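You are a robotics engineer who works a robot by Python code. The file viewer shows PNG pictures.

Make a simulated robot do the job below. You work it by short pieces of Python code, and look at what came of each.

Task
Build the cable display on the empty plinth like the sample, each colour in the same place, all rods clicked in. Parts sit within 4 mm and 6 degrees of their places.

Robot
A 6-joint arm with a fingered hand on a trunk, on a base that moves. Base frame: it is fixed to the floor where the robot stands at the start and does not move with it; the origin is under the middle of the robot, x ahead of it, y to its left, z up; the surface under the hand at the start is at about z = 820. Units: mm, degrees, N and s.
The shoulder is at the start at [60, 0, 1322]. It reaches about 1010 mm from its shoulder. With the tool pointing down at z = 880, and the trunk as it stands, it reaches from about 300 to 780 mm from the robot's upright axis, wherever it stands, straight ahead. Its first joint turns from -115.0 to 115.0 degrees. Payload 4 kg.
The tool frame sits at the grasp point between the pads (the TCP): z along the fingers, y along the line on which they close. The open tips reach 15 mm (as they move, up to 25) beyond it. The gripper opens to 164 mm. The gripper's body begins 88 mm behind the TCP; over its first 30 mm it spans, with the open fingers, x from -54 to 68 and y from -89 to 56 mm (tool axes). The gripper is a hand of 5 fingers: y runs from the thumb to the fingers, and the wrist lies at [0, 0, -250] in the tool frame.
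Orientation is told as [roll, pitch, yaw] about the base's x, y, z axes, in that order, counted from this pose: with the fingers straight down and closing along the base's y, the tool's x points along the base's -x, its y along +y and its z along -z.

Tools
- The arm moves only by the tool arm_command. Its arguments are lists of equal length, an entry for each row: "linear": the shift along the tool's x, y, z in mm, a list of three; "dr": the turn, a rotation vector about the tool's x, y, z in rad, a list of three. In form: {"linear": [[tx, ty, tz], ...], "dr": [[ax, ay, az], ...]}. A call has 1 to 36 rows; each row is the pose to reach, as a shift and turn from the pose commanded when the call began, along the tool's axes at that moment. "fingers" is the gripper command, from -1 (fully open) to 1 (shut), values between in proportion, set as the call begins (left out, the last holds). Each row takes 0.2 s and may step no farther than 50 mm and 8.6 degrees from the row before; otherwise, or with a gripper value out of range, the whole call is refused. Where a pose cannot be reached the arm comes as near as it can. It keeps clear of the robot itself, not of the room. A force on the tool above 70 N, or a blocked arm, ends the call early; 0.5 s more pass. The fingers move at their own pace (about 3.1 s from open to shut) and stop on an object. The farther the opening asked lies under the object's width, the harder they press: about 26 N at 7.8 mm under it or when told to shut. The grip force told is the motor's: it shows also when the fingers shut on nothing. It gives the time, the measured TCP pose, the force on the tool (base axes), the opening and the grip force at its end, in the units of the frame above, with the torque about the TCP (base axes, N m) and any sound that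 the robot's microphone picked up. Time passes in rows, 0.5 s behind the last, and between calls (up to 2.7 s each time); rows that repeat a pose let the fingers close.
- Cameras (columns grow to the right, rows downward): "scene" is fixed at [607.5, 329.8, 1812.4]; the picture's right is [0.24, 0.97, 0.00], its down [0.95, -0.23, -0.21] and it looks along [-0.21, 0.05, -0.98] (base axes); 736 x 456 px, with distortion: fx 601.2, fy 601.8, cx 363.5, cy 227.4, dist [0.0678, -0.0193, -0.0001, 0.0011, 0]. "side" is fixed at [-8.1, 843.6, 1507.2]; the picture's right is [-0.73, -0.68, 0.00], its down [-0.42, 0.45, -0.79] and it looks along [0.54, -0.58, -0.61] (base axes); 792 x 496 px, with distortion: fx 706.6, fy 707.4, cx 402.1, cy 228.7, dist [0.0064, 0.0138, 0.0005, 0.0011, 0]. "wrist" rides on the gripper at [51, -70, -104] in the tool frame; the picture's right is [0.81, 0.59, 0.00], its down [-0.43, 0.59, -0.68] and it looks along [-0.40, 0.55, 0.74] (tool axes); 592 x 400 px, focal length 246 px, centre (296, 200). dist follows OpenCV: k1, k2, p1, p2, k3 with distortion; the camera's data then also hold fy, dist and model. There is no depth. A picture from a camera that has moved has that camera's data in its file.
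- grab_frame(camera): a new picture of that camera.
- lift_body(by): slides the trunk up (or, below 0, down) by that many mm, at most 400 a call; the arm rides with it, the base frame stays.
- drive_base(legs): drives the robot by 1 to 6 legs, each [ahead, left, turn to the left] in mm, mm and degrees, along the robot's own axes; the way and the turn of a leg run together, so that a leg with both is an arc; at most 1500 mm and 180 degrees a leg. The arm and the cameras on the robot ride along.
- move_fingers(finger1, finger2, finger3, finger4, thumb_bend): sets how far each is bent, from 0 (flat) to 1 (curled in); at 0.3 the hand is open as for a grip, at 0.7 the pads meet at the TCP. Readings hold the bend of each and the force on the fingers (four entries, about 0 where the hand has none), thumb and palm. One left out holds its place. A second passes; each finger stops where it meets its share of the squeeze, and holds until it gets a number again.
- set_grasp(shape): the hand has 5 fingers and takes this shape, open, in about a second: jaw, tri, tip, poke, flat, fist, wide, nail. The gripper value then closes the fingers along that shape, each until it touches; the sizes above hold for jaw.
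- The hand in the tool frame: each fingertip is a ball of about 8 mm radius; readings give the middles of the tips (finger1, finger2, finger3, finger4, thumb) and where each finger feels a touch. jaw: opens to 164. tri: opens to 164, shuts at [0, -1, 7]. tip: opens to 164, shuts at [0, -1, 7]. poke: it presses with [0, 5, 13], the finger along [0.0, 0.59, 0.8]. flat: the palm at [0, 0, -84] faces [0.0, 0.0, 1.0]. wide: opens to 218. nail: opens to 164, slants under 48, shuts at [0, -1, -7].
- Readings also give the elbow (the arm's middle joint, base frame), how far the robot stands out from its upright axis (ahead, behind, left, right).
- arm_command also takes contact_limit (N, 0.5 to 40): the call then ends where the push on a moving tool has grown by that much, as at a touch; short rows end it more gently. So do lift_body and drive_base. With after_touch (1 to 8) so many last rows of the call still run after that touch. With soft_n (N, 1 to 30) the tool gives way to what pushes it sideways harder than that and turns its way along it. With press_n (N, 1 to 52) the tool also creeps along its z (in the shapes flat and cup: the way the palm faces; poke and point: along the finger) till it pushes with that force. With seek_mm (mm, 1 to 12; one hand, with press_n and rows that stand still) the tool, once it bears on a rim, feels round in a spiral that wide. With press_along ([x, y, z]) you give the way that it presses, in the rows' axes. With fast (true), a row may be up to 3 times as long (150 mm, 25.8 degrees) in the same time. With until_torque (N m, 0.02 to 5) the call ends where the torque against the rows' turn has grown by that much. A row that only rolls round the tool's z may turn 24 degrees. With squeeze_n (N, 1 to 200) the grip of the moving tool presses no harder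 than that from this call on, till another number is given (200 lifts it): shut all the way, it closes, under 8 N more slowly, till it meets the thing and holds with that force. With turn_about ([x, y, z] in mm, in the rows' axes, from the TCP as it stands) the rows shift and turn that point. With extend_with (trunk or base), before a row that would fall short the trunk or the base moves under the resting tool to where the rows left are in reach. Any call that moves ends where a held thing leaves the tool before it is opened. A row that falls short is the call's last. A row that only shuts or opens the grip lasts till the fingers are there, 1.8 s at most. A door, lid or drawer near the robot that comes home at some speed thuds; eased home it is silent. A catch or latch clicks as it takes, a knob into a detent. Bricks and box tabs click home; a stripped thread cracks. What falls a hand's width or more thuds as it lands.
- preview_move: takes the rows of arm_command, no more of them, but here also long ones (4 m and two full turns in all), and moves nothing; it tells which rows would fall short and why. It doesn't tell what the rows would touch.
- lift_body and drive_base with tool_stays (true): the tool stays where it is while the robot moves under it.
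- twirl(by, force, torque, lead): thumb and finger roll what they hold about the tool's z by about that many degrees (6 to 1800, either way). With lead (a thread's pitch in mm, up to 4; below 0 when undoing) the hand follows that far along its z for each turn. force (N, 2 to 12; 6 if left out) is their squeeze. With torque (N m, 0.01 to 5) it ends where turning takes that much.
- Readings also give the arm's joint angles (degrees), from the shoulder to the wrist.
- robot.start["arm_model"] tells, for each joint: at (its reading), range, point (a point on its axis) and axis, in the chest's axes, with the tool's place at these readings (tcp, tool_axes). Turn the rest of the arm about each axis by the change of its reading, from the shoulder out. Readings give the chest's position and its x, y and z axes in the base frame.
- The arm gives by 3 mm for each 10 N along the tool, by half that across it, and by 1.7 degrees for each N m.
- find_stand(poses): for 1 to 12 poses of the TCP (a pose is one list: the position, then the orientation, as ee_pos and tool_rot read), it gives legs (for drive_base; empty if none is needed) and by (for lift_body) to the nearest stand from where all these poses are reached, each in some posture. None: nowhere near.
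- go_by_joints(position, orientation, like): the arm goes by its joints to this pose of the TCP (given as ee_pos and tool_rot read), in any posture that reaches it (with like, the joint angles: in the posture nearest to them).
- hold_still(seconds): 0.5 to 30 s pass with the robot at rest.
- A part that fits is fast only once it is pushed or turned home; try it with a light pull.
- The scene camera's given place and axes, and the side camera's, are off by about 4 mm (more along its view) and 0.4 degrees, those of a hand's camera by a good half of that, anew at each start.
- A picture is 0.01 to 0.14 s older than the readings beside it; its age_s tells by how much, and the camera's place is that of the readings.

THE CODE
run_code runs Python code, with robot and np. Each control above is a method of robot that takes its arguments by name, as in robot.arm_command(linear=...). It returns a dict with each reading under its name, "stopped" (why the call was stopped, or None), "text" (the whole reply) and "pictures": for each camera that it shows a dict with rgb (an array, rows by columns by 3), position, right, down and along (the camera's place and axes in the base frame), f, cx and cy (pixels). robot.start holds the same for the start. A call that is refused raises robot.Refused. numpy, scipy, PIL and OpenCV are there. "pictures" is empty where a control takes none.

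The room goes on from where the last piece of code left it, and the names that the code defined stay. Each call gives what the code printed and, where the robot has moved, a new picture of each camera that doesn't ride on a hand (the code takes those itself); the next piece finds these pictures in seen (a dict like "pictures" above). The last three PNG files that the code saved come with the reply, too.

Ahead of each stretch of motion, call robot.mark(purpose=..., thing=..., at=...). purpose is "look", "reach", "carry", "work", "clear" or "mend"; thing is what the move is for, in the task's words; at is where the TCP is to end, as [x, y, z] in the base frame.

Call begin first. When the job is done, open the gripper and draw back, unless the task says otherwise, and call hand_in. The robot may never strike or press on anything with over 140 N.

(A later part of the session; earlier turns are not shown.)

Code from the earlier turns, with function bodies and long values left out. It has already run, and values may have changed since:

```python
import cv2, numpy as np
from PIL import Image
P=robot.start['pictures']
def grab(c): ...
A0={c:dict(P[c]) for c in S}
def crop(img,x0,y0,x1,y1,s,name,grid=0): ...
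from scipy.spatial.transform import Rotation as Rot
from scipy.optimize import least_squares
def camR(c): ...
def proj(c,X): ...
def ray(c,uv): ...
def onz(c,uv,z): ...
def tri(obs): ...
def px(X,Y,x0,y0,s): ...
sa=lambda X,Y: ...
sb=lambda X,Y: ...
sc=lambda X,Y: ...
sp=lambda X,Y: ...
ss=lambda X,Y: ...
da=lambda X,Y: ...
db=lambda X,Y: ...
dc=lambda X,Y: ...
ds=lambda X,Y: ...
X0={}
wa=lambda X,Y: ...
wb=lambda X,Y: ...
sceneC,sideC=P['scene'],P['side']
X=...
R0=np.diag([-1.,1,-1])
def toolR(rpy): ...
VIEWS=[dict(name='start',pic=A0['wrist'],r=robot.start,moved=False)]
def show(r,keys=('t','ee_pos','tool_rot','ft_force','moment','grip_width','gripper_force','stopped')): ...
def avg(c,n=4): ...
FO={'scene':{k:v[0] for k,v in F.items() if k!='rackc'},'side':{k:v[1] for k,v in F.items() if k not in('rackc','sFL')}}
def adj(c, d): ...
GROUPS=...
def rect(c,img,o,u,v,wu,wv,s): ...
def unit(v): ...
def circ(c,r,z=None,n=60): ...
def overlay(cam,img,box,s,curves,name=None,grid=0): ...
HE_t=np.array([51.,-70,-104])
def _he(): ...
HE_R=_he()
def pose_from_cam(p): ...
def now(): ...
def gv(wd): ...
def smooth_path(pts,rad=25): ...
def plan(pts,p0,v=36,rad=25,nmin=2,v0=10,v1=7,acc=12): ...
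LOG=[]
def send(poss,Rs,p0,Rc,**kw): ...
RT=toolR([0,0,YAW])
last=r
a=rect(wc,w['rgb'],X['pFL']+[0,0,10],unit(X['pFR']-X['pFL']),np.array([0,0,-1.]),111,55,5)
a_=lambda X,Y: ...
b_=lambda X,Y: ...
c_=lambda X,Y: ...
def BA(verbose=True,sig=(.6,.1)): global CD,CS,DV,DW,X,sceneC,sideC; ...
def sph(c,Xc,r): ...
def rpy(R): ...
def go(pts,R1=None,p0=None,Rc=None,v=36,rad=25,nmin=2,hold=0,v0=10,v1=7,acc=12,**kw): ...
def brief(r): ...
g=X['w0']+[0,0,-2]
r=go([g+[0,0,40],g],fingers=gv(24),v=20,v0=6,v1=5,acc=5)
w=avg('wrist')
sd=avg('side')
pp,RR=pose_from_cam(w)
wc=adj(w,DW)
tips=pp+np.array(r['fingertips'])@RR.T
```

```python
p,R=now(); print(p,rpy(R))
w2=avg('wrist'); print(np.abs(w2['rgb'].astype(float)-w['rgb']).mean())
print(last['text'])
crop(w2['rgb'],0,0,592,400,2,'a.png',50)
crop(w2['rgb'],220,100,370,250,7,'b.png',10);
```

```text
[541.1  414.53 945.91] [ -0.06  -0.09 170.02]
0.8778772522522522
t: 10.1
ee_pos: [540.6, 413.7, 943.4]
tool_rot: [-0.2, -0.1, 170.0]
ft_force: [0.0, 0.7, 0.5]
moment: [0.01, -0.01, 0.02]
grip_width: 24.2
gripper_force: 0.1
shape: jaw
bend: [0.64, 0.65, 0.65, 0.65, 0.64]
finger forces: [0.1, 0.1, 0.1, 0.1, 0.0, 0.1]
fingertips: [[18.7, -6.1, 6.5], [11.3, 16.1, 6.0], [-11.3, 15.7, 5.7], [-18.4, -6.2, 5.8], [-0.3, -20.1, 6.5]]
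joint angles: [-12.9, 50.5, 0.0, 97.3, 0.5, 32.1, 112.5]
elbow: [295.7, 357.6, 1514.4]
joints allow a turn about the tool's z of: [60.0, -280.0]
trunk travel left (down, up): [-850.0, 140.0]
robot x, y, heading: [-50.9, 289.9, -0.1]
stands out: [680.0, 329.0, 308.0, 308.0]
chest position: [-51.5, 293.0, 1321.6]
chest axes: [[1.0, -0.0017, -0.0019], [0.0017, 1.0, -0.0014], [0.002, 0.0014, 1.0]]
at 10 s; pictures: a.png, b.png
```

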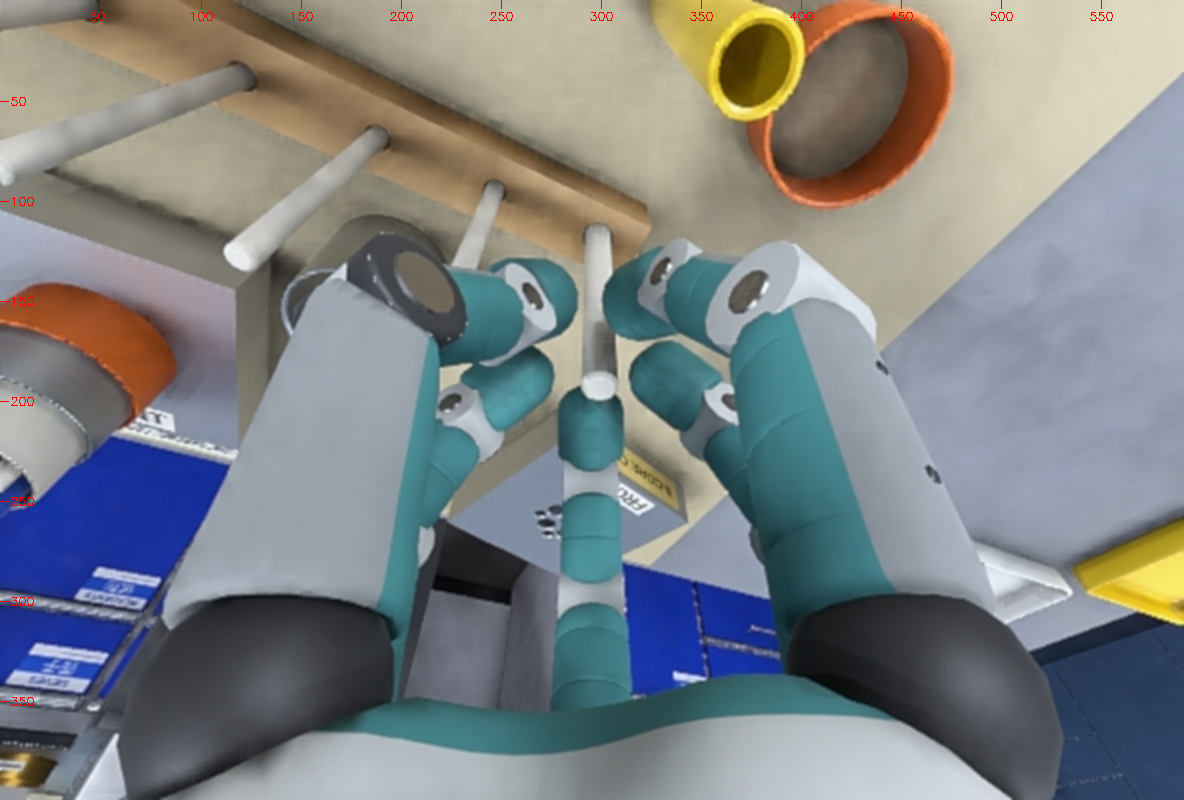

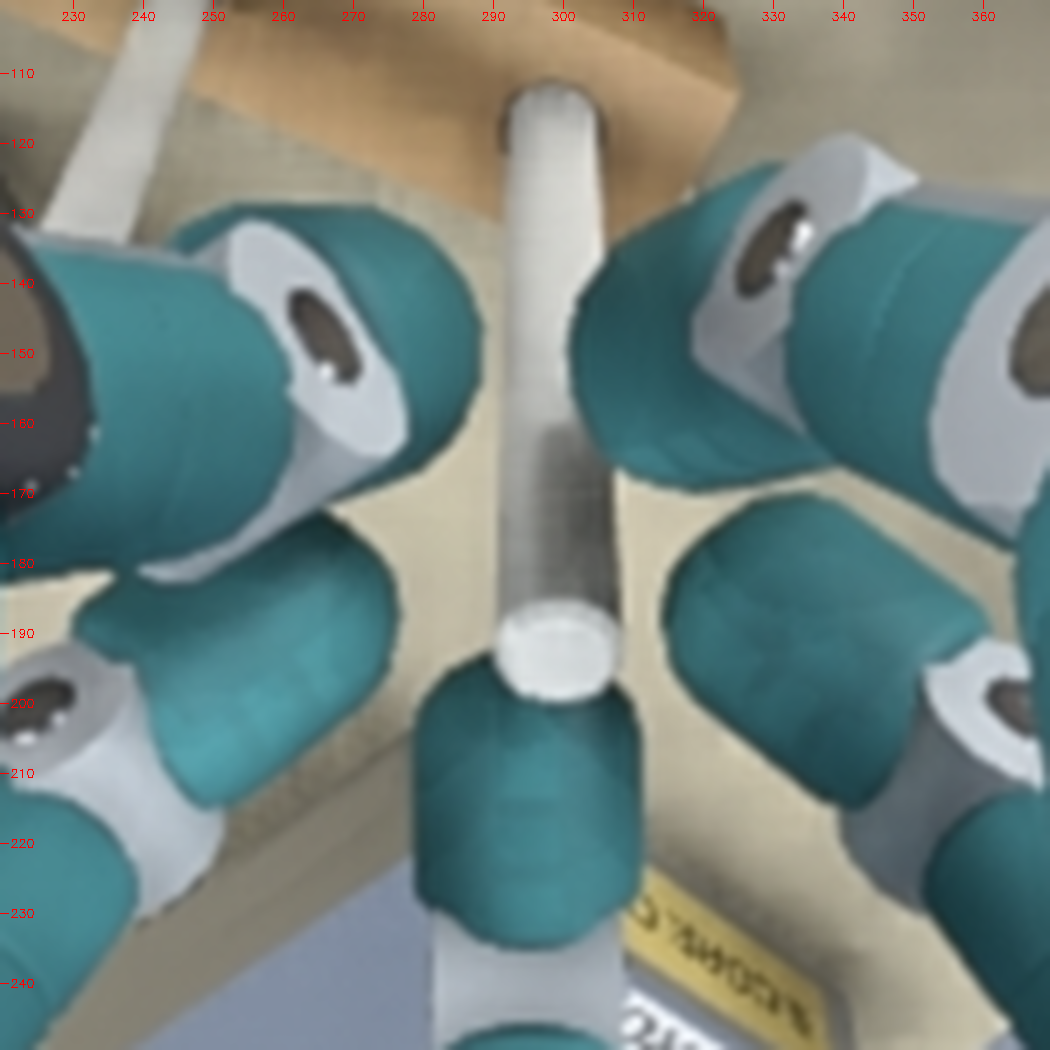

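```python
crop(w2['rgb'],320,0,490,125,7,'a.png',10)
crop(w2['rgb'],90,20,270,150,7,'b.png',10)
crop(w2['rgb'],255,215,360,290,10,'c.png',10);
```

```text
at 10 s; pictures: a.png, b.png, c.png
```

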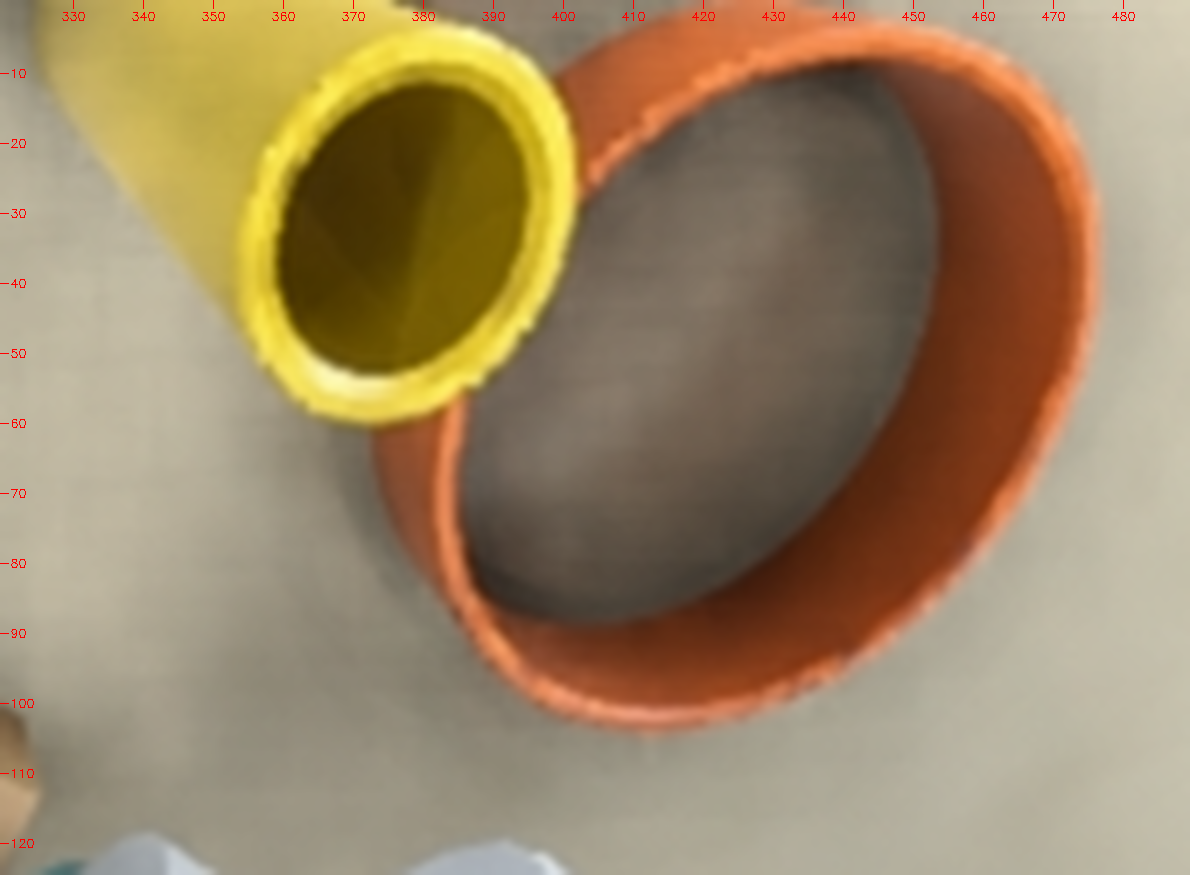

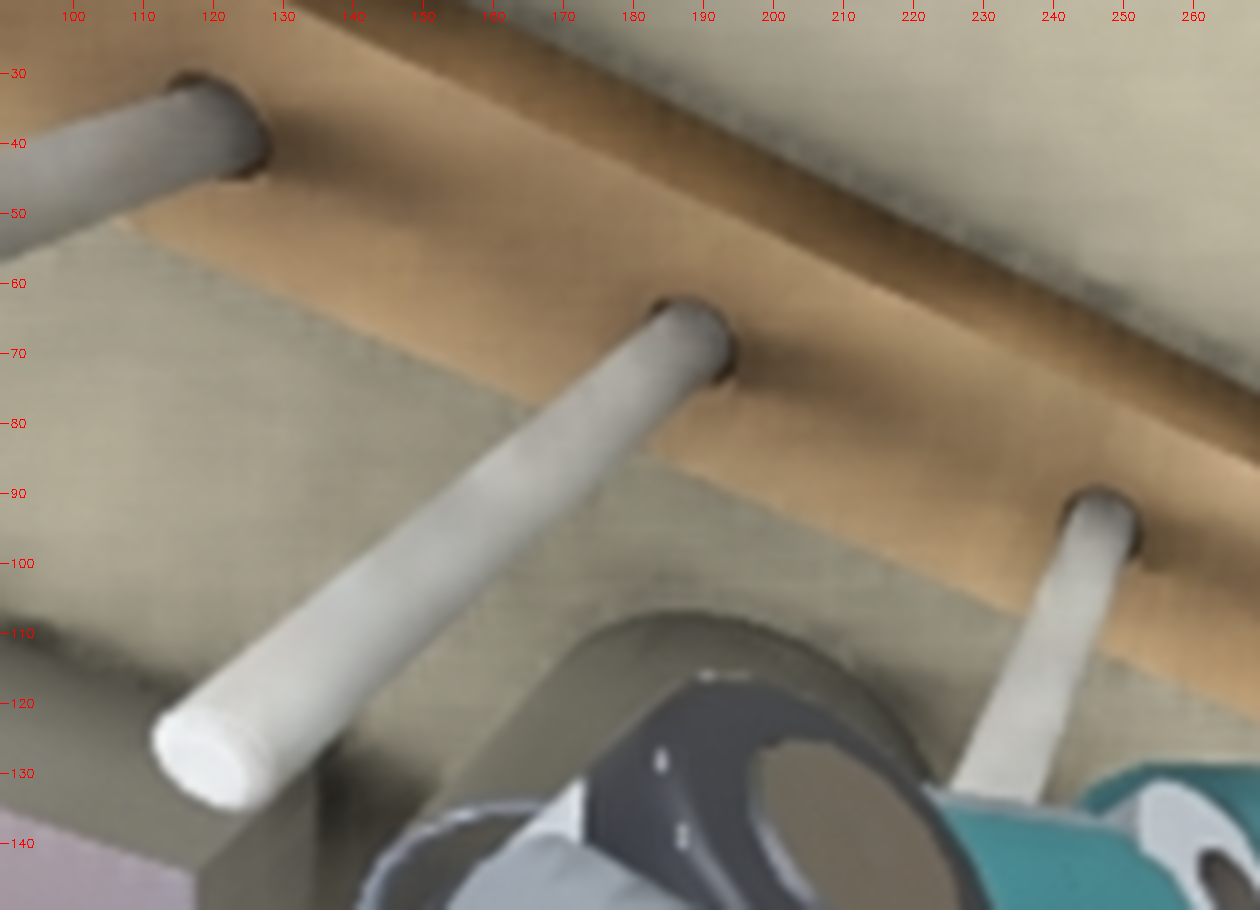

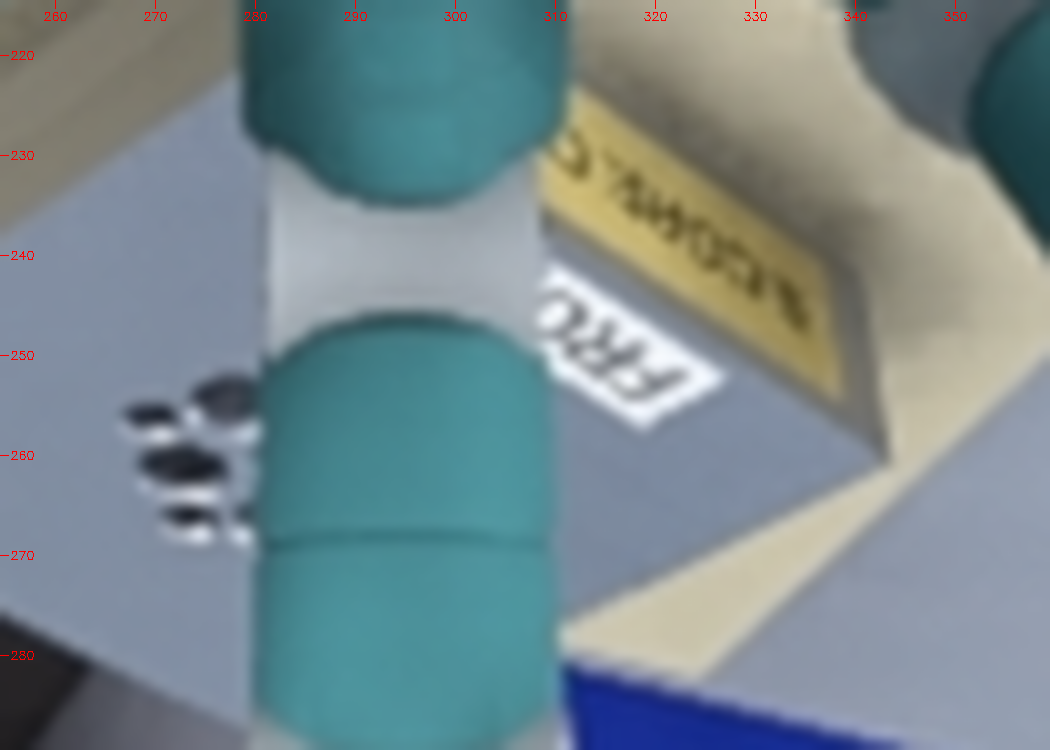

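```python
a_=lambda X,Y:px(X,Y,320,0,7); b_=lambda X,Y:px(X,Y,90,20,7); c_=lambda X,Y:px(X,Y,255,215,10); d_=lambda X,Y:px(X,Y,220,100,7)
VIEWS.append(dict(name='v3',pic=w2,r=last,moved=True,side=sd))
VIEWS[3]['obs']={'yellow':a_(409,227),'w2':b_(202,760),'w0':d_(557,656),'pFL':c_(893,466),'h1':c_(152,420),'H2':c_(183,471),'h2':c_(191,521),
 'wb3':b_(214,126),'wb2':b_(689,341),'wb1':b_(1101,527),'wb0':d_(553,128),'sBR':b_(193,874)}
e_=lambda X,Y:px(X,Y,95,0,6)
VIEWS[2]['obs'].update({'wb3':e_(428,79),'wb2':e_(712,224),'wb1':e_(966,351),'wb0':e_(1197,461)})
for i,(a,b) in enumerate([(sa(150,696),db(621,595)),(sa(311,594),db(540,697)),(sa(468,492),db(451,810)),(sa(625,392),db(359,930))]):
    k='wb%d'%i; FO['scene'][k]=a; FO['side'][k]=b; X0[k]=tri([(P['scene'],a),(P['side'],b)])[0]
GROUPS.append(['wb%d'%i for i in range(4)])
BA(sig=(1.2,.12))
for v,d in zip(VIEWS,DV):
    pp,RR=pose_from_cam(adj(v['pic'],d)); print(v['name'],'fit',pp,rpy(RR),'cam',pose_from_cam(v['pic'])[0],'read',v['r']['ee_pos'],v['r']['tool_rot'])
print(X['wb0'])
```

```text
scene [ 0.52  1.82  1.22 -0.01  0.15 -0.13] side [-1.04 -5.35 -4.33 -0.18  0.03 -0.17] 
wrist [-0.09 -0.12  3.17 -0.11  0.15  0.05] +- [0.72 1.27 1.48 0.07 0.11 0.11]
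[[ 1.05  0.22 -0.3  -0.07  0.11 -0.13]
 [-0.85  0.29 -0.24  0.05 -0.03  0.09]
 [-0.75 -0.53 -0.36  0.01 -0.03  0.  ]
 [ 0.51 -0.07  1.95 -0.02  0.01  0.04]]
scene rms 0.14 [('sBL', [-0.66, 0.08]), ('wb0', [0.46, 0.04])]
side rms 0.11 []
start rms 0.19 [('pFR', [-0.41, -0.67])]
drive rms 0.22 [('sBL', [-0.07, -0.51]), ('grey', [-0.19, 0.91])]
v2 rms 0.21 [('pFR', [-0.63, -0.39])]
v3 rms 0.13 []
w0 [540.92 411.34 947.72] [0.73 0.71 2.06]
w5 [472.   614.71 947.68] [0.88 1.12 2.06]
cu0 [680.61 466.69 993.32] [0.98 0.87 2.02]
cu4 [616.61 655.72 993.3 ] [1.02 1.26 2.02]
hc [394.69 295.06 866.48] [0.85 0.79 2.22]
yellow [609.89 442.37 947.7 ] [0.82 0.77 2.08]
Sblue [ 354.86  526.85 1006.98] [0.91 0.94 1.98]
start fit [ 499.92  142.74 1168.19] [0.05 0.05 0.17] cam [ 500.92  141.9  1167.71] read [500.9, 141.8, 1168.2] [0.0, 0.1, 0.0]
drive fit [ 446.91  432.49 1168.29] [-0.03  0.28  0.  ] cam [ 446.19  433.06 1167.99] read [445.0, 431.8, 1167.7] [-0.1, 0.1, -0.1]
v2 fit [ 540.24  408.83 1037.6 ] [  0.41   0.12 169.99] cam [ 540.33  407.8  1037.71] read [540.0, 409.6, 1036.4] [0.3, 0.1, 169.9]
v3 fit [540.52 413.25 944.45] [ -0.02  -0.07 169.99] cam [541.1  414.53 945.91] read [540.6, 413.7, 943.4] [-0.2, -0.1, 170.0]
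[541.04 411.25 855.81]
at 10 s; pictures: none, as the robot has not moved
```

```python
cur=np.array([540.3,413.7,944.45])
def mv(pts,**kw):
    global cur
    pts=[np.array(p,float) for p in pts]
    r=go(pts,R1=RT,p0=cur,Rc=RT,**kw)
    if r['stopped']: print('STOPPED',r['stopped']); cur=np.array(r['ee_pos'],float)
    else: cur=pts[-1].copy()
    return r
def stay(n=1,**kw):
    r=robot.arm_command(linear=[[0,0,0]]*n,dr=[[0,0,0]]*n,**kw); LOG.append(r); globals()['last']=r; return r
g=np.array([541.0,411.3,944.45])
robot.mark(purpose='reach',thing='centre filler rod',at=g.round(1).tolist())
r=mv([g],nmin=1); brief(r)
wa_=avg('wrist')
r=stay(1,fingers=1); brief(r); print(r['fingertips'],r['finger forces'])
wb_=avg('wrist')
crop(wa_['rgb'],250,100,350,230,7,'a.png',10)
crop(wb_['rgb'],250,100,350,230,7,'b.png',10);
```

```text
t: 10.5 | ee_pos: [541.3, 412.1, 944.6] | tool_rot: [-0.2, -0.1, 170.0] | ft_force: [-0.7, 0.0, 0.2] | moment: [0.0, 0.01, -0.01] | grip_width: 24.2 | gripper_force: 0.2 | stopped: None
   cam pose [539.41 411.41 946.85] [ -0.06  -0.04 169.94]
t: 11.8 | ee_pos: [541.1, 412.4, 944.9] | tool_rot: [-0.2, -0.1, 170.0] | ft_force: [0.4, 0.1, 0.0] | moment: [0.0, 0.04, 0.02] | grip_width: 1.9 | gripper_force: 25.6 | stopped: None
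   mean force : [0.27, 0.19, 0.66]
   touch : [[4.3, -1.4, 9.0], [3.4, 5.7, 7.1], [-2.8, 4.7, 7.2], [-3.9, -1.0, 7.0], [-0.3, -4.0, 6.8]]
   cam pose [539.09 411.71 947.03] [ -0.02  -0.06 169.97]
[[9.4, -3.1, 8.0], [6.0, 9.1, 6.7], [-6.6, 9.5, 6.9], [-10.2, -3.3, 6.7], [-0.6, -9.9, 7.2]] [5.8, 6.0, 5.9, 6.0, 6.1, 0.0]
at 12 s; pictures: scene, side, a.png, b.png
```

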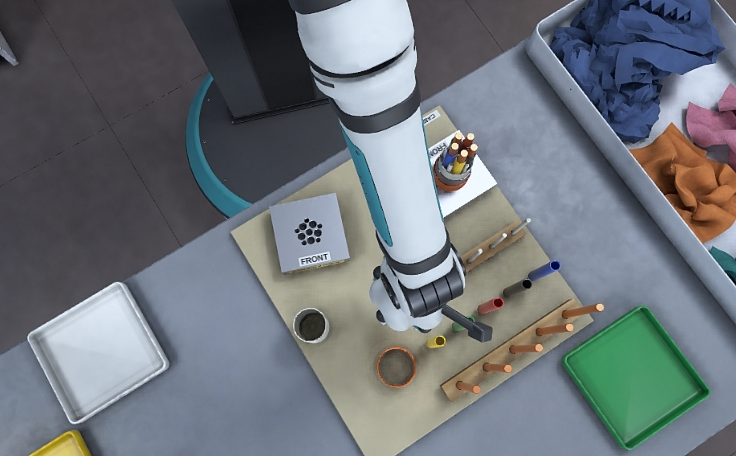

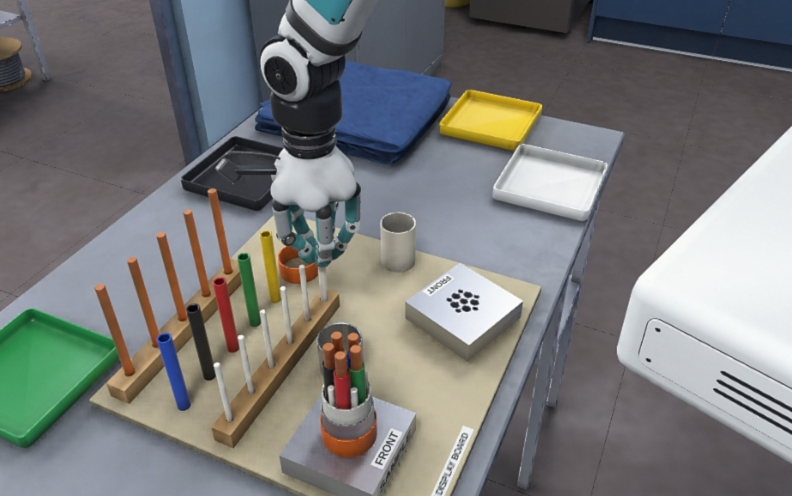

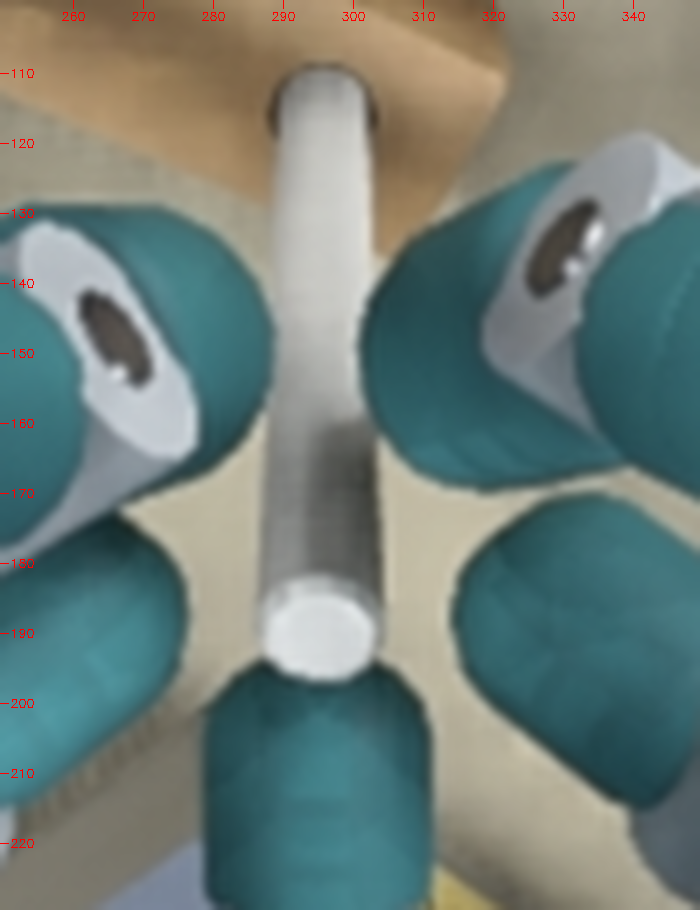

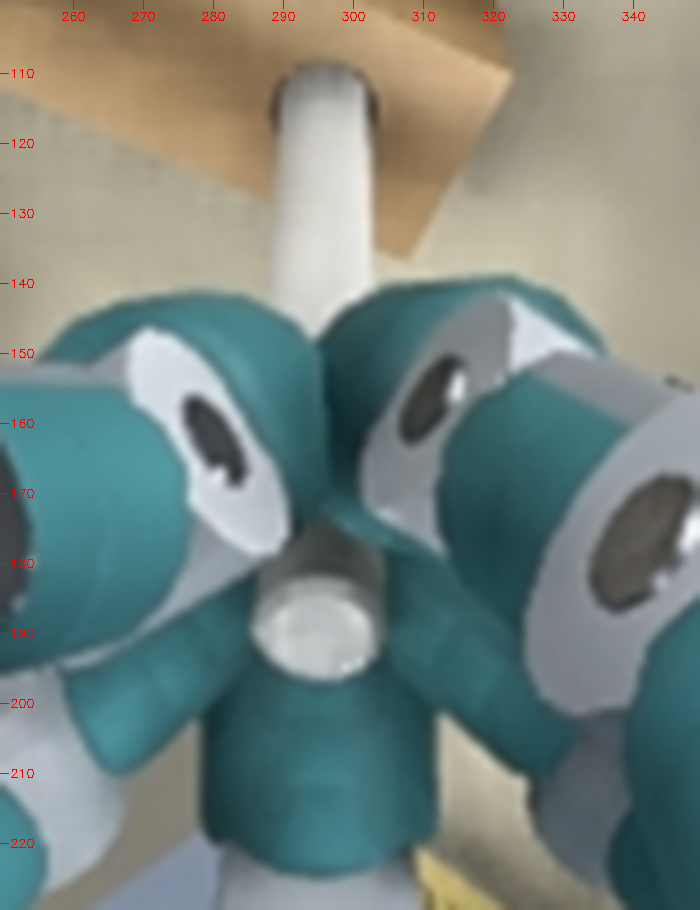

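```python
hov=np.r_[X['hc'][:2],987]
robot.mark(purpose='carry',thing='centre filler rod',at=hov.round(1).tolist())
r=mv([cur+[0,0,62],hov+[0,0,20],hov],rad=[30,15],v=30,v0=8,v1=5,acc=7); brief(r); print(r['fingertips'],r['finger forces'])
w=avg('wrist'); sd=avg('side')
crop(w['rgb'],0,0,592,400,2,'a.png',50)
crop(w['rgb'],255,65,335,145,12,'b.png',10)
crop(sd['rgb'],430,260,500,325,14,'c.png',10);
```

```text
t: 14.7 | ee_pos: [394.2, 294.2, 986.9] | tool_rot: [-0.2, -0.1, 170.0] | ft_force: [0.3, -0.4, -0.3] | moment: [-0.04, -0.02, -0.04] | grip_width: 3.0 | gripper_force: 18.4 | stopped: None
   touch : [[3.7, -0.9, 7.6], [3.0, 5.4, 6.7], [-3.6, 4.5, 6.2], [-4.3, -0.5, 6.2], [-0.1, -4.3, 6.2]]
   cam pose [395.72 293.64 987.73] [  0.01   0.09 170.03]
[[8.6, -2.2, 7.4], [6.7, 7.8, 6.7], [-6.6, 8.6, 7.0], [-9.0, -2.3, 6.3], [0.5, -7.4, 6.2]] [17.3, 19.2, 19.8, 17.2, 18.7, 0.0]
at 15 s; pictures: scene, side, a.png, b.png, c.png
```

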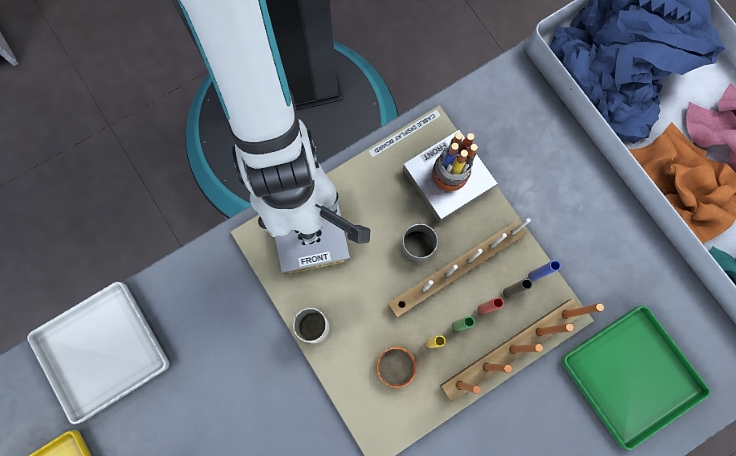

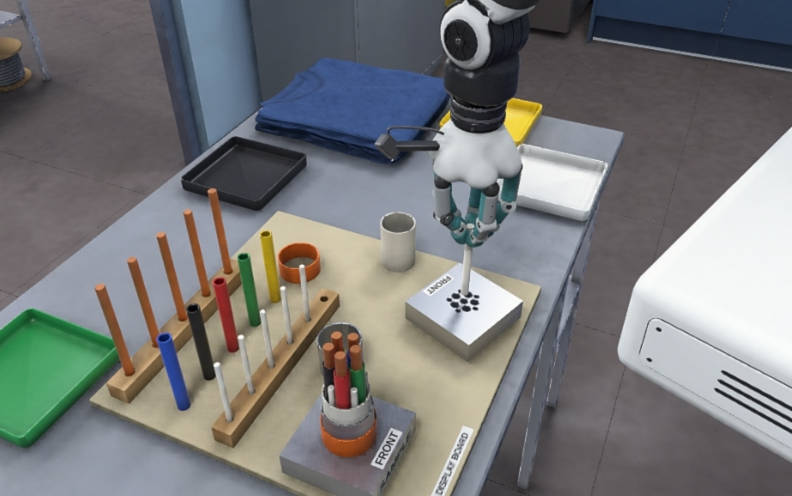

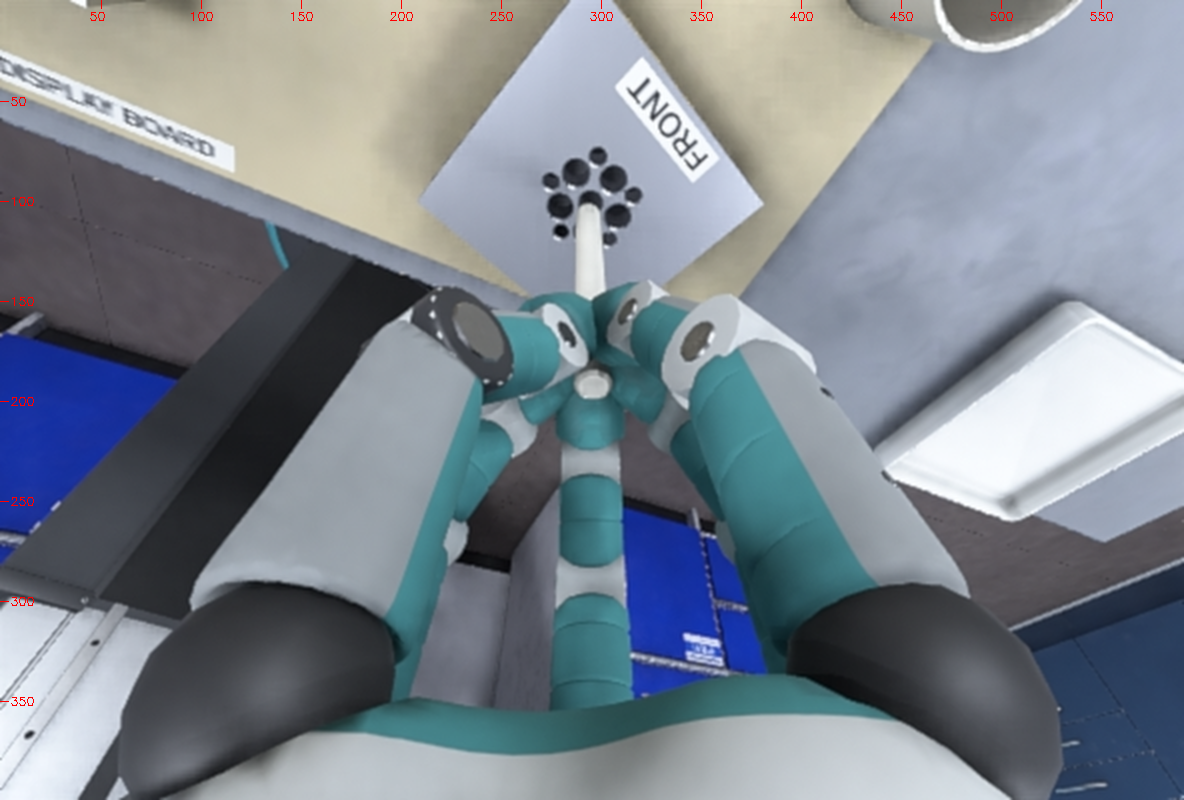

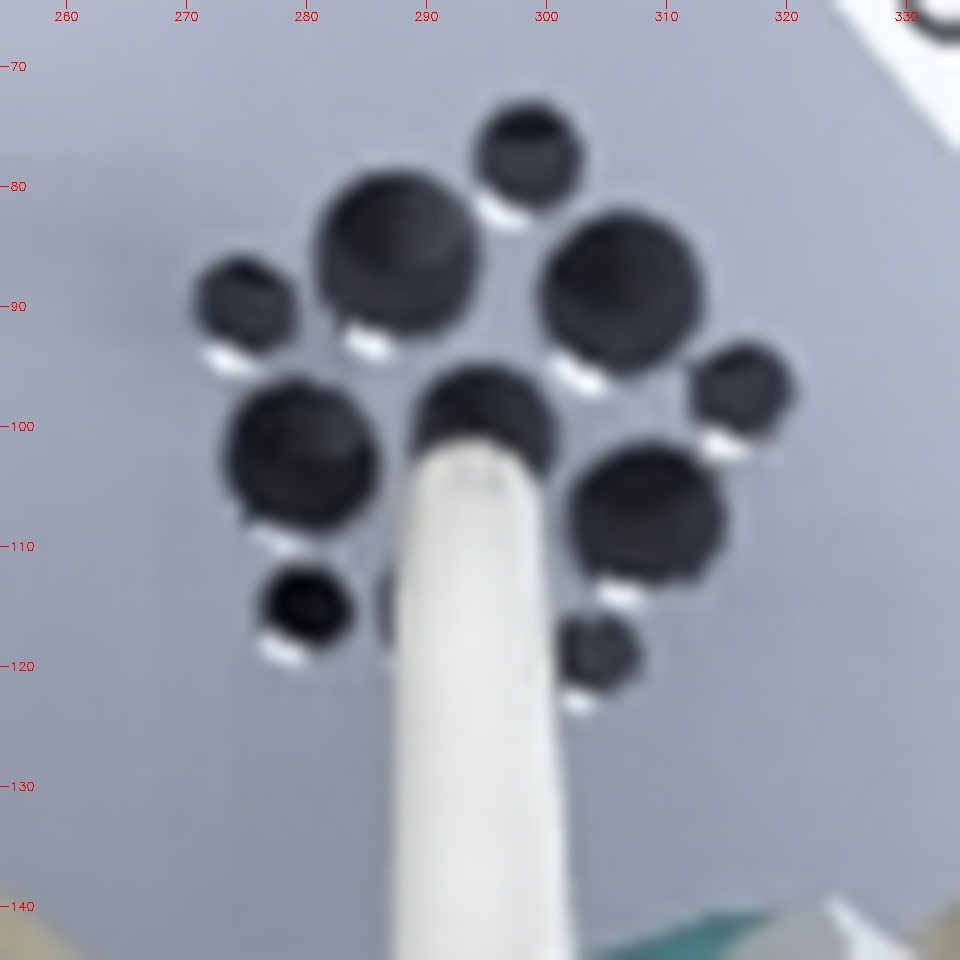

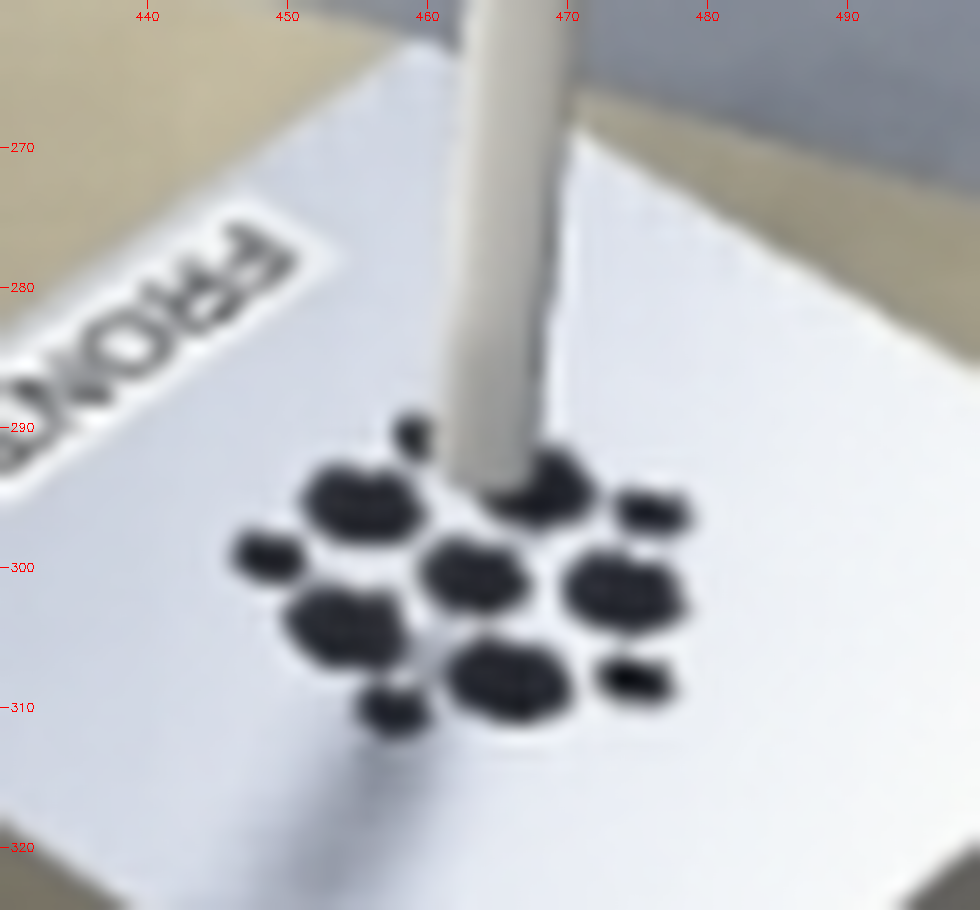

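```python
from scipy.ndimage import map_coordinates, gaussian_filter
def prep(img): return [gaussian_filter(img[...,k].astype(float),0.4) for k in range(3)]
def edges(ch,p,n,rng=2.5,sign=0):
    t=np.arange(-rng-.25,rng+.26,0.125)
    q=p[:,None,:]+t[None,:,None]*n[:,None,:]
    pr=np.stack([map_coordinates(c,[q[...,1],q[...,0]],order=3,mode='nearest') for c in ch],-1)
    g=(pr[:,4:]-pr[:,:-4])/0.5; tt=t[2:-2]
    m=np.linalg.norm(g,axis=-1)/1.732
    if sign: m=np.clip(sign*g.mean(-1),0,None)
    i=np.argmax(m*np.exp(-0.5*(tt/(1.3*rng))**2),1)
    off=np.zeros(len(p)); st=np.zeros(len(p))
    for k,j in enumerate(i):
        lo,hi=max(j-6,0),min(j+7,len(tt)); mm=np.clip(m[k,lo:hi]-0.5*m[k,j],0,None)
        off[k]=(mm*tt[lo:hi]).sum()/(mm.sum()+1e-9); st[k]=m[k,j] if 1<j<len(tt)-2 else 0
    return off,st
def normals(p):
    d=np.gradient(p,axis=0); d/=np.linalg.norm(d,axis=1)[:,None]+1e-12; return np.c_[d[:,1],-d[:,0]]
def fit_edges(model,x0,sig,rngs=(3,2,1.5),minst=4,fs=0.3,verbose=False):
    # model(x) -> list of (channels, pts2d, mask or None)
    x=np.array(x0,float); sig=np.array(sig,float)
    for rng in rngs:
        M=model(x); T=[]
        for ch,p,mask in M:
            n=normals(p); off,st=edges(ch,p,n,rng)
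            wgt=np.clip(st/20,0,1)*(st>minst)*(1 if mask is None else mask)
            h,w_=ch[0].shape; wgt=wgt*(p[:,0]>2)*(p[:,1]>2)*(p[:,0]<w_-3)*(p[:,1]<h-3)
            T.append((p+off[:,None]*n,n,np.sqrt(wgt)))
        def res(x):
            return np.concatenate([((p-q)*n).sum(1)*wg for (ch,p,m),(q,n,wg) in zip(model(x),T)]+[0.3*(x-x0)/sig])
        s=least_squares(res,x,loss='cauchy',f_scale=fs); x=s.x
    if verbose: print('rms',np.sqrt(np.median(s.fun[s.fun!=0]**2)).round(3))
    return x,T
def shift(c,d,rv=None):
    o=dict(c); o['position']=c['position']+np.array(d)
    if rv is not None:
        R=Rot.from_rotvec(np.radians(rv)).as_matrix()
        for k in('right','down','along'): o[k]=R@c[k]
    return o
def silh(c,A,B,r,t0,t1,n=25):
    ax=unit(B-A); L=np.linalg.norm(B-A); out=[]
    v=c['position']-A; v=v-ax*(v@ax); D=np.linalg.norm(v); v/=D; u=np.cross(ax,v); ca=r/D
    for s in(1,-1):
        o=r*(ca*v+s*np.sqrt(1-ca*ca)*u); out.append(A+o+np.linspace(t0,t1,n)[:,None]*ax)
    return out
def arc(c,A,r,a0,a1,n=12):
    v=c['position']-A; b=np.arctan2(v[1],v[0]); t=b+np.radians(np.linspace(a0,a1,n))
    return A+r*np.c_[np.cos(t),np.sin(t),0*t]
def occl(c,Xs,cyls,m=1.2):
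    # 1 where the ray to Xs misses all upright cylinders (x,y,z0,z1,r)
    ok=np.ones(len(Xs)); C=c['position']
    for (x,y,z0,z1,r) in cyls:
        d=C-Xs; t=((np.array([x,y])-Xs[:,:2])*d[:,:2]).sum(1)/(d[:,:2]**2).sum(1)
        t=np.clip(t,np.maximum((z0-Xs[:,2])/d[:,2],0),np.maximum((z1-Xs[:,2])/d[:,2],0))
        q=Xs+t[:,None]*d; ok*=(np.hypot(q[:,0]-x,q[:,1]-y)>r+m)|(Xs[:,2]>z1)
    return ok
PC=np.mean([X[k] for k in ['hc']+['H%d'%i for i in range(5)]+['h%d'%i for i in range(5)]],0); ZP=PC[2]
def holes(c,th,R1=14.0,R2=19.6):
    H={'hc':c.copy()}
    for i in range(5):
        a=np.radians(th+72*i); H['H%d'%i]=c+R1*np.array([np.cos(a),np.sin(a),0])
        a=np.radians(th+72*i+36); H['h%d'%i]=c+R2*np.array([np.cos(a),np.sin(a),0])
    return H
def square(c,th,h):
    a=np.radians(th); u=np.array([np.cos(a),np.sin(a),0]); v=np.array([-u[1],u[0],0])
    K=[c+h*(u-v),c+h*(u+v),c+h*(v-u),c-h*(u+v)]
    return [np.linspace(K[i],K[(i+1)%4],34)[2:-2] for i in range(4)]
# plinth model in the fixed cameras (start pictures)
chS,chD=prep(A0['scene']['rgb']),prep(A0['side']['rgb'])
def mdl(x):
    c=PC+x[:3]; H=holes(c,x[3],x[4],x[5]); out=[]
    for cam,ch in((sceneC,chS),(sideC,chD)):
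        for e in square(c,x[3],x[6]): out.append((ch,proj(cam,e),None))
        for k,h in H.items(): out.append((ch,proj(cam,circ(h,{'H':x[7],'h':x[8]}[k[0]] if k!='hc' else x[9],n=14)),None))
    return out
x,T=fit_edges(mdl,np.array([0,0,0,-1.3,14,19.6,55,6.2,4,5.5]),[1,1,1,1,1,1,1,1,1,1],rngs=(1.5,1.2),verbose=True); print(PC,x)
PL=x
w4=w; chW=prep(w['rgb']); wc=adj(w,DW)
rodc=[(PC[0],PC[1],ZP+8,ZP+120,5.5),(PC[0],PC[1],ZP+104,ZP+130,32)]
def mdl(x):
    cam=shift(wc,x[:3],x[9:12]); H=holes(PC,x[3],x[4],x[5]); out=[]
    for e in square(PC,x[3],55): out.append((chW,proj(cam,e),occl(cam,e,rodc)))
    for k,h in H.items():
        e=circ(h,{'H':x[6],'h':x[7]}[k[0]] if k!='hc' else x[8],n=24); out.append((chW,proj(cam,e),occl(cam,e,rodc)))
    return out
x,T=fit_edges(mdl,np.array([-1,1.5,-1,-1.3,14,19.6,6.2,4,5.5,0,0,0]),[2,2,2,.2,1,1,1,1,1,.05,.05,.05],rngs=(2,1.5,1.2),verbose=True); print(x)
cam=shift(wc,x[:3],x[9:12]); H=holes(PC,x[3],x[4],x[5])
overlay(cam,w['rgb'],(200,0,390,160),6,[(e,(255,0,0)) for e in square(PC,x[3],55)]+[(circ(h,{'H':x[6],'h':x[7]}[k[0]] if k!='hc' else x[8]),(255,0,0)) for k,h in H.items()],'a.png');
```

```text
rms 0.132
[394.59 295.1  866.48] [ 0.03 -0.18 -0.11 -1.43 13.94 19.48 55.1   5.85  3.44  5.26]
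rms 0.142
[-0.99  0.4  -0.07 -1.55 13.96 19.45  5.84  3.52  5.18  0.01 -0.    0.01]
at 15 s; pictures: a.png
```

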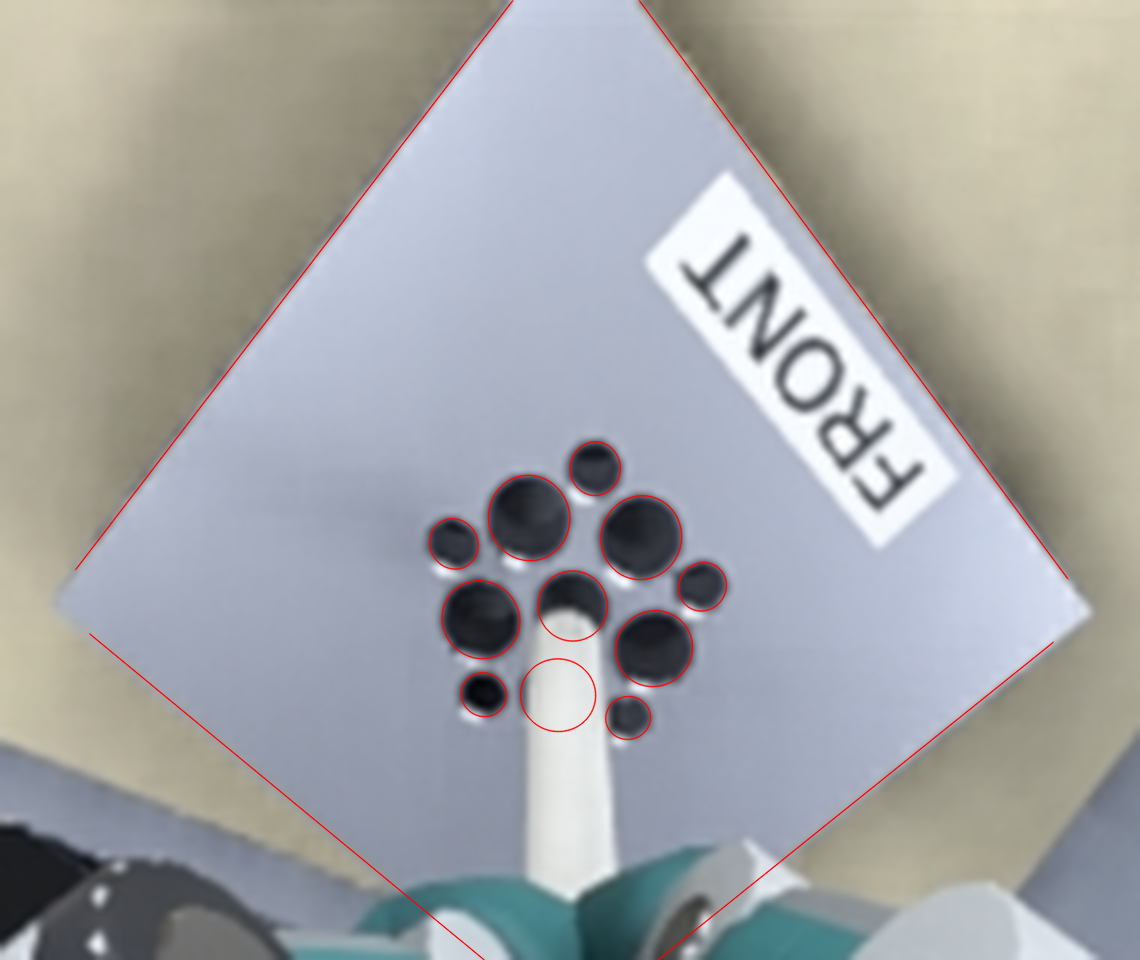

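```python
def mdl(x):
    c=PC+x[:3]; out=[]
    camw=shift(wc,x[11:14],x[14:17]); H=holes(c+[0,0,x[10]],x[3],x[4],x[5])
    for cam,ch,oc in((sceneC,chS,[]),(sideC,chD,[]),(camw,chW,rodc)):
        for e in square(c,x[3],x[6]): out.append((ch,proj(cam,e),occl(cam,e,oc)))
        for k,h in H.items():
            e=circ(h,{'H':x[7],'h':x[8]}[k[0]] if k!='hc' else x[9],n=14 if not oc else 24); out.append((ch,proj(cam,e),occl(cam,e,oc)))
    return out
x,T=fit_edges(mdl,np.r_[PL,-0.5,-1,.4,0,0,0,0],[1]*11+[2,2,2,.05,.05,.05],rngs=(1.5,1.2),verbose=True); print(x)
PC=PC+x[:3]; ZP=PC[2]; TH,R1,R2,HS=x[3:7]; RH={'H':x[7],'h':x[8],'c':x[9]}; HZ=x[10]
H=holes(PC,TH,R1,R2); print(PC)
hr=lambda k: RH['c' if k=='hc' else k[0]]
PLACED={}
def wrist_on_plinth(w,ch,occ,guess=None):
    c0=adj(w,DW)
    if guess is not None: c0=shift(c0,guess-pose_from_cam(w)[0])
    def mdl(x):
        cam=shift(c0,x[:3],x[3:6]); out=[]
        for e in square(PC,TH,HS): out.append((ch,proj(cam,e),occl(cam,e,occ)))
        for k,h in H.items():
            if k in PLACED: continue
            e=circ(h+[0,0,HZ],hr(k),n=24); out.append((ch,proj(cam,e),occl(cam,e,occ)))
        return out
    x,T=fit_edges(mdl,np.zeros(6),[2,2,2,.05,.05,.05],rngs=(3,2,1.2))
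    cam=shift(c0,x[:3],x[3:6])
    R=Rot.from_rotvec(np.radians(x[3:6])).as_matrix()
    return cam,x
def tool_of(cam):
    # undo the hand-eye correction
    R=camR(cam).T@Rot.from_rotvec(np.radians(DW[3:])).as_matrix().T
    pos=cam['position']-R@DW[:3]; Rt=R@HE_R.T
    return pos-Rt@HE_t,Rt
def fit_rod(camw,chw,chs,tip,top,r,tW=(2,50),tS=(3,60),occ=[],rngs=(3,2,1.5),cham=0.6,dbg=True):
    L=np.linalg.norm(top-tip)
    def geo(x): return tip+x[:3],top+np.r_[x[3:5],x[2]],r+x[5]
    def mdl(x):
        A,B,rr=geo(x); out=[]
        for cam,ch,tt in((camw,chw,tW),(sideC,chs,tS)):
            for e in silh(cam,A,B,rr,*tt): out.append((ch,proj(cam,e),occl(cam,e,occ)))
            e=arc(cam,A+[0,0,cham*0.8],rr-0.1,-65,65,n=14); out.append((ch,proj(cam,e),occl(cam,e,occ)))
        return out
    x,T=fit_edges(mdl,np.zeros(6),[3,3,3,1,1,.3],rngs=rngs,verbose=dbg)
    return geo(x),mdl(x),T
def drawfit(imgs,M,T,centers,half=32,s=10,name='a.png',extra=None):
    outs=[]
    for (img,ch),cn,ex in zip(imgs,centers,extra or [[],[]]):
        x0,y0=int(cn[0]-half),int(cn[1]-half); x0=max(x0,0); y0=max(y0,0); c=crop(img,x0,y0,x0+2*half,y0+2*half,s,None,10)
        f=lambda p:np.round(((p-[x0,y0]+0.5)*s-0.5)*16).astype(np.int32)
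        for (c2,p,m),(q,n,wg) in zip(M,T):
            if c2 is ch:
                cv2.polylines(c,[f(p)],False,(255,0,0),1,cv2.LINE_AA,4)
                for qq,ww in zip(f(q),wg):
                    if ww>0: cv2.circle(c,tuple(qq.tolist()),24,(0,200,0),-1,cv2.LINE_AA,4)
        for p in ex: cv2.polylines(c,[f(p)],False,(0,120,255),1,cv2.LINE_AA,4)
        outs.append(c)
    Image.fromarray(np.hstack(outs)).save(name)
camw,xx=wrist_on_plinth(w,chW,rodc); tp,Rt=tool_of(camw); print(xx,'tool',tp,rpy(Rt),'cur',cur)
chs=prep(sd['rgb'])
(A,B,rr),M,T=fit_rod(camw,chW,chs,tp+[0,0,-112],tp+[0,0,3],4.6)
print('tip',A,'top',B,'r',rr,'tip-hole',A-H['hc'],'tip-tool',A-tp,'top-tool',B-tp)
drawfit([(w['rgb'],chW),(sd['rgb'],chs)],M,T,[proj(camw,A+[0,0,12])[0],proj(sideC,A+[0,0,20])[0]],extra=[[proj(c,circ(H['hc']+[0,0,HZ],hr('hc')))] for c in (camw,sideC)])
print('top px',proj(camw,B))
```

```text
rms 0.133
[ 0.03 -0.15  0.17 -1.47 13.97 19.48 55.11  5.84  3.49  5.19 -0.54 -0.86  0.43  0.18  0.   -0.    0.03]
[394.62 294.95 866.65]
[-0.85  0.42  0.19  0.   -0.    0.03] tool [394.9  294.04 987.91] [  0.01   0.09 170.06] cur [394.69 295.06 987.  ]
rms 0.243
tip [393.5  295.33 878.56] top [395.35 294.6  993.56] r 4.954503529566162 tip-hole [-1.12  0.38 11.91] tip-tool [  -1.4     1.3  -109.35] top-tool [0.45 0.57 5.65]
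top px [[295.97 193.53]]
at 15 s; pictures: a.png
```

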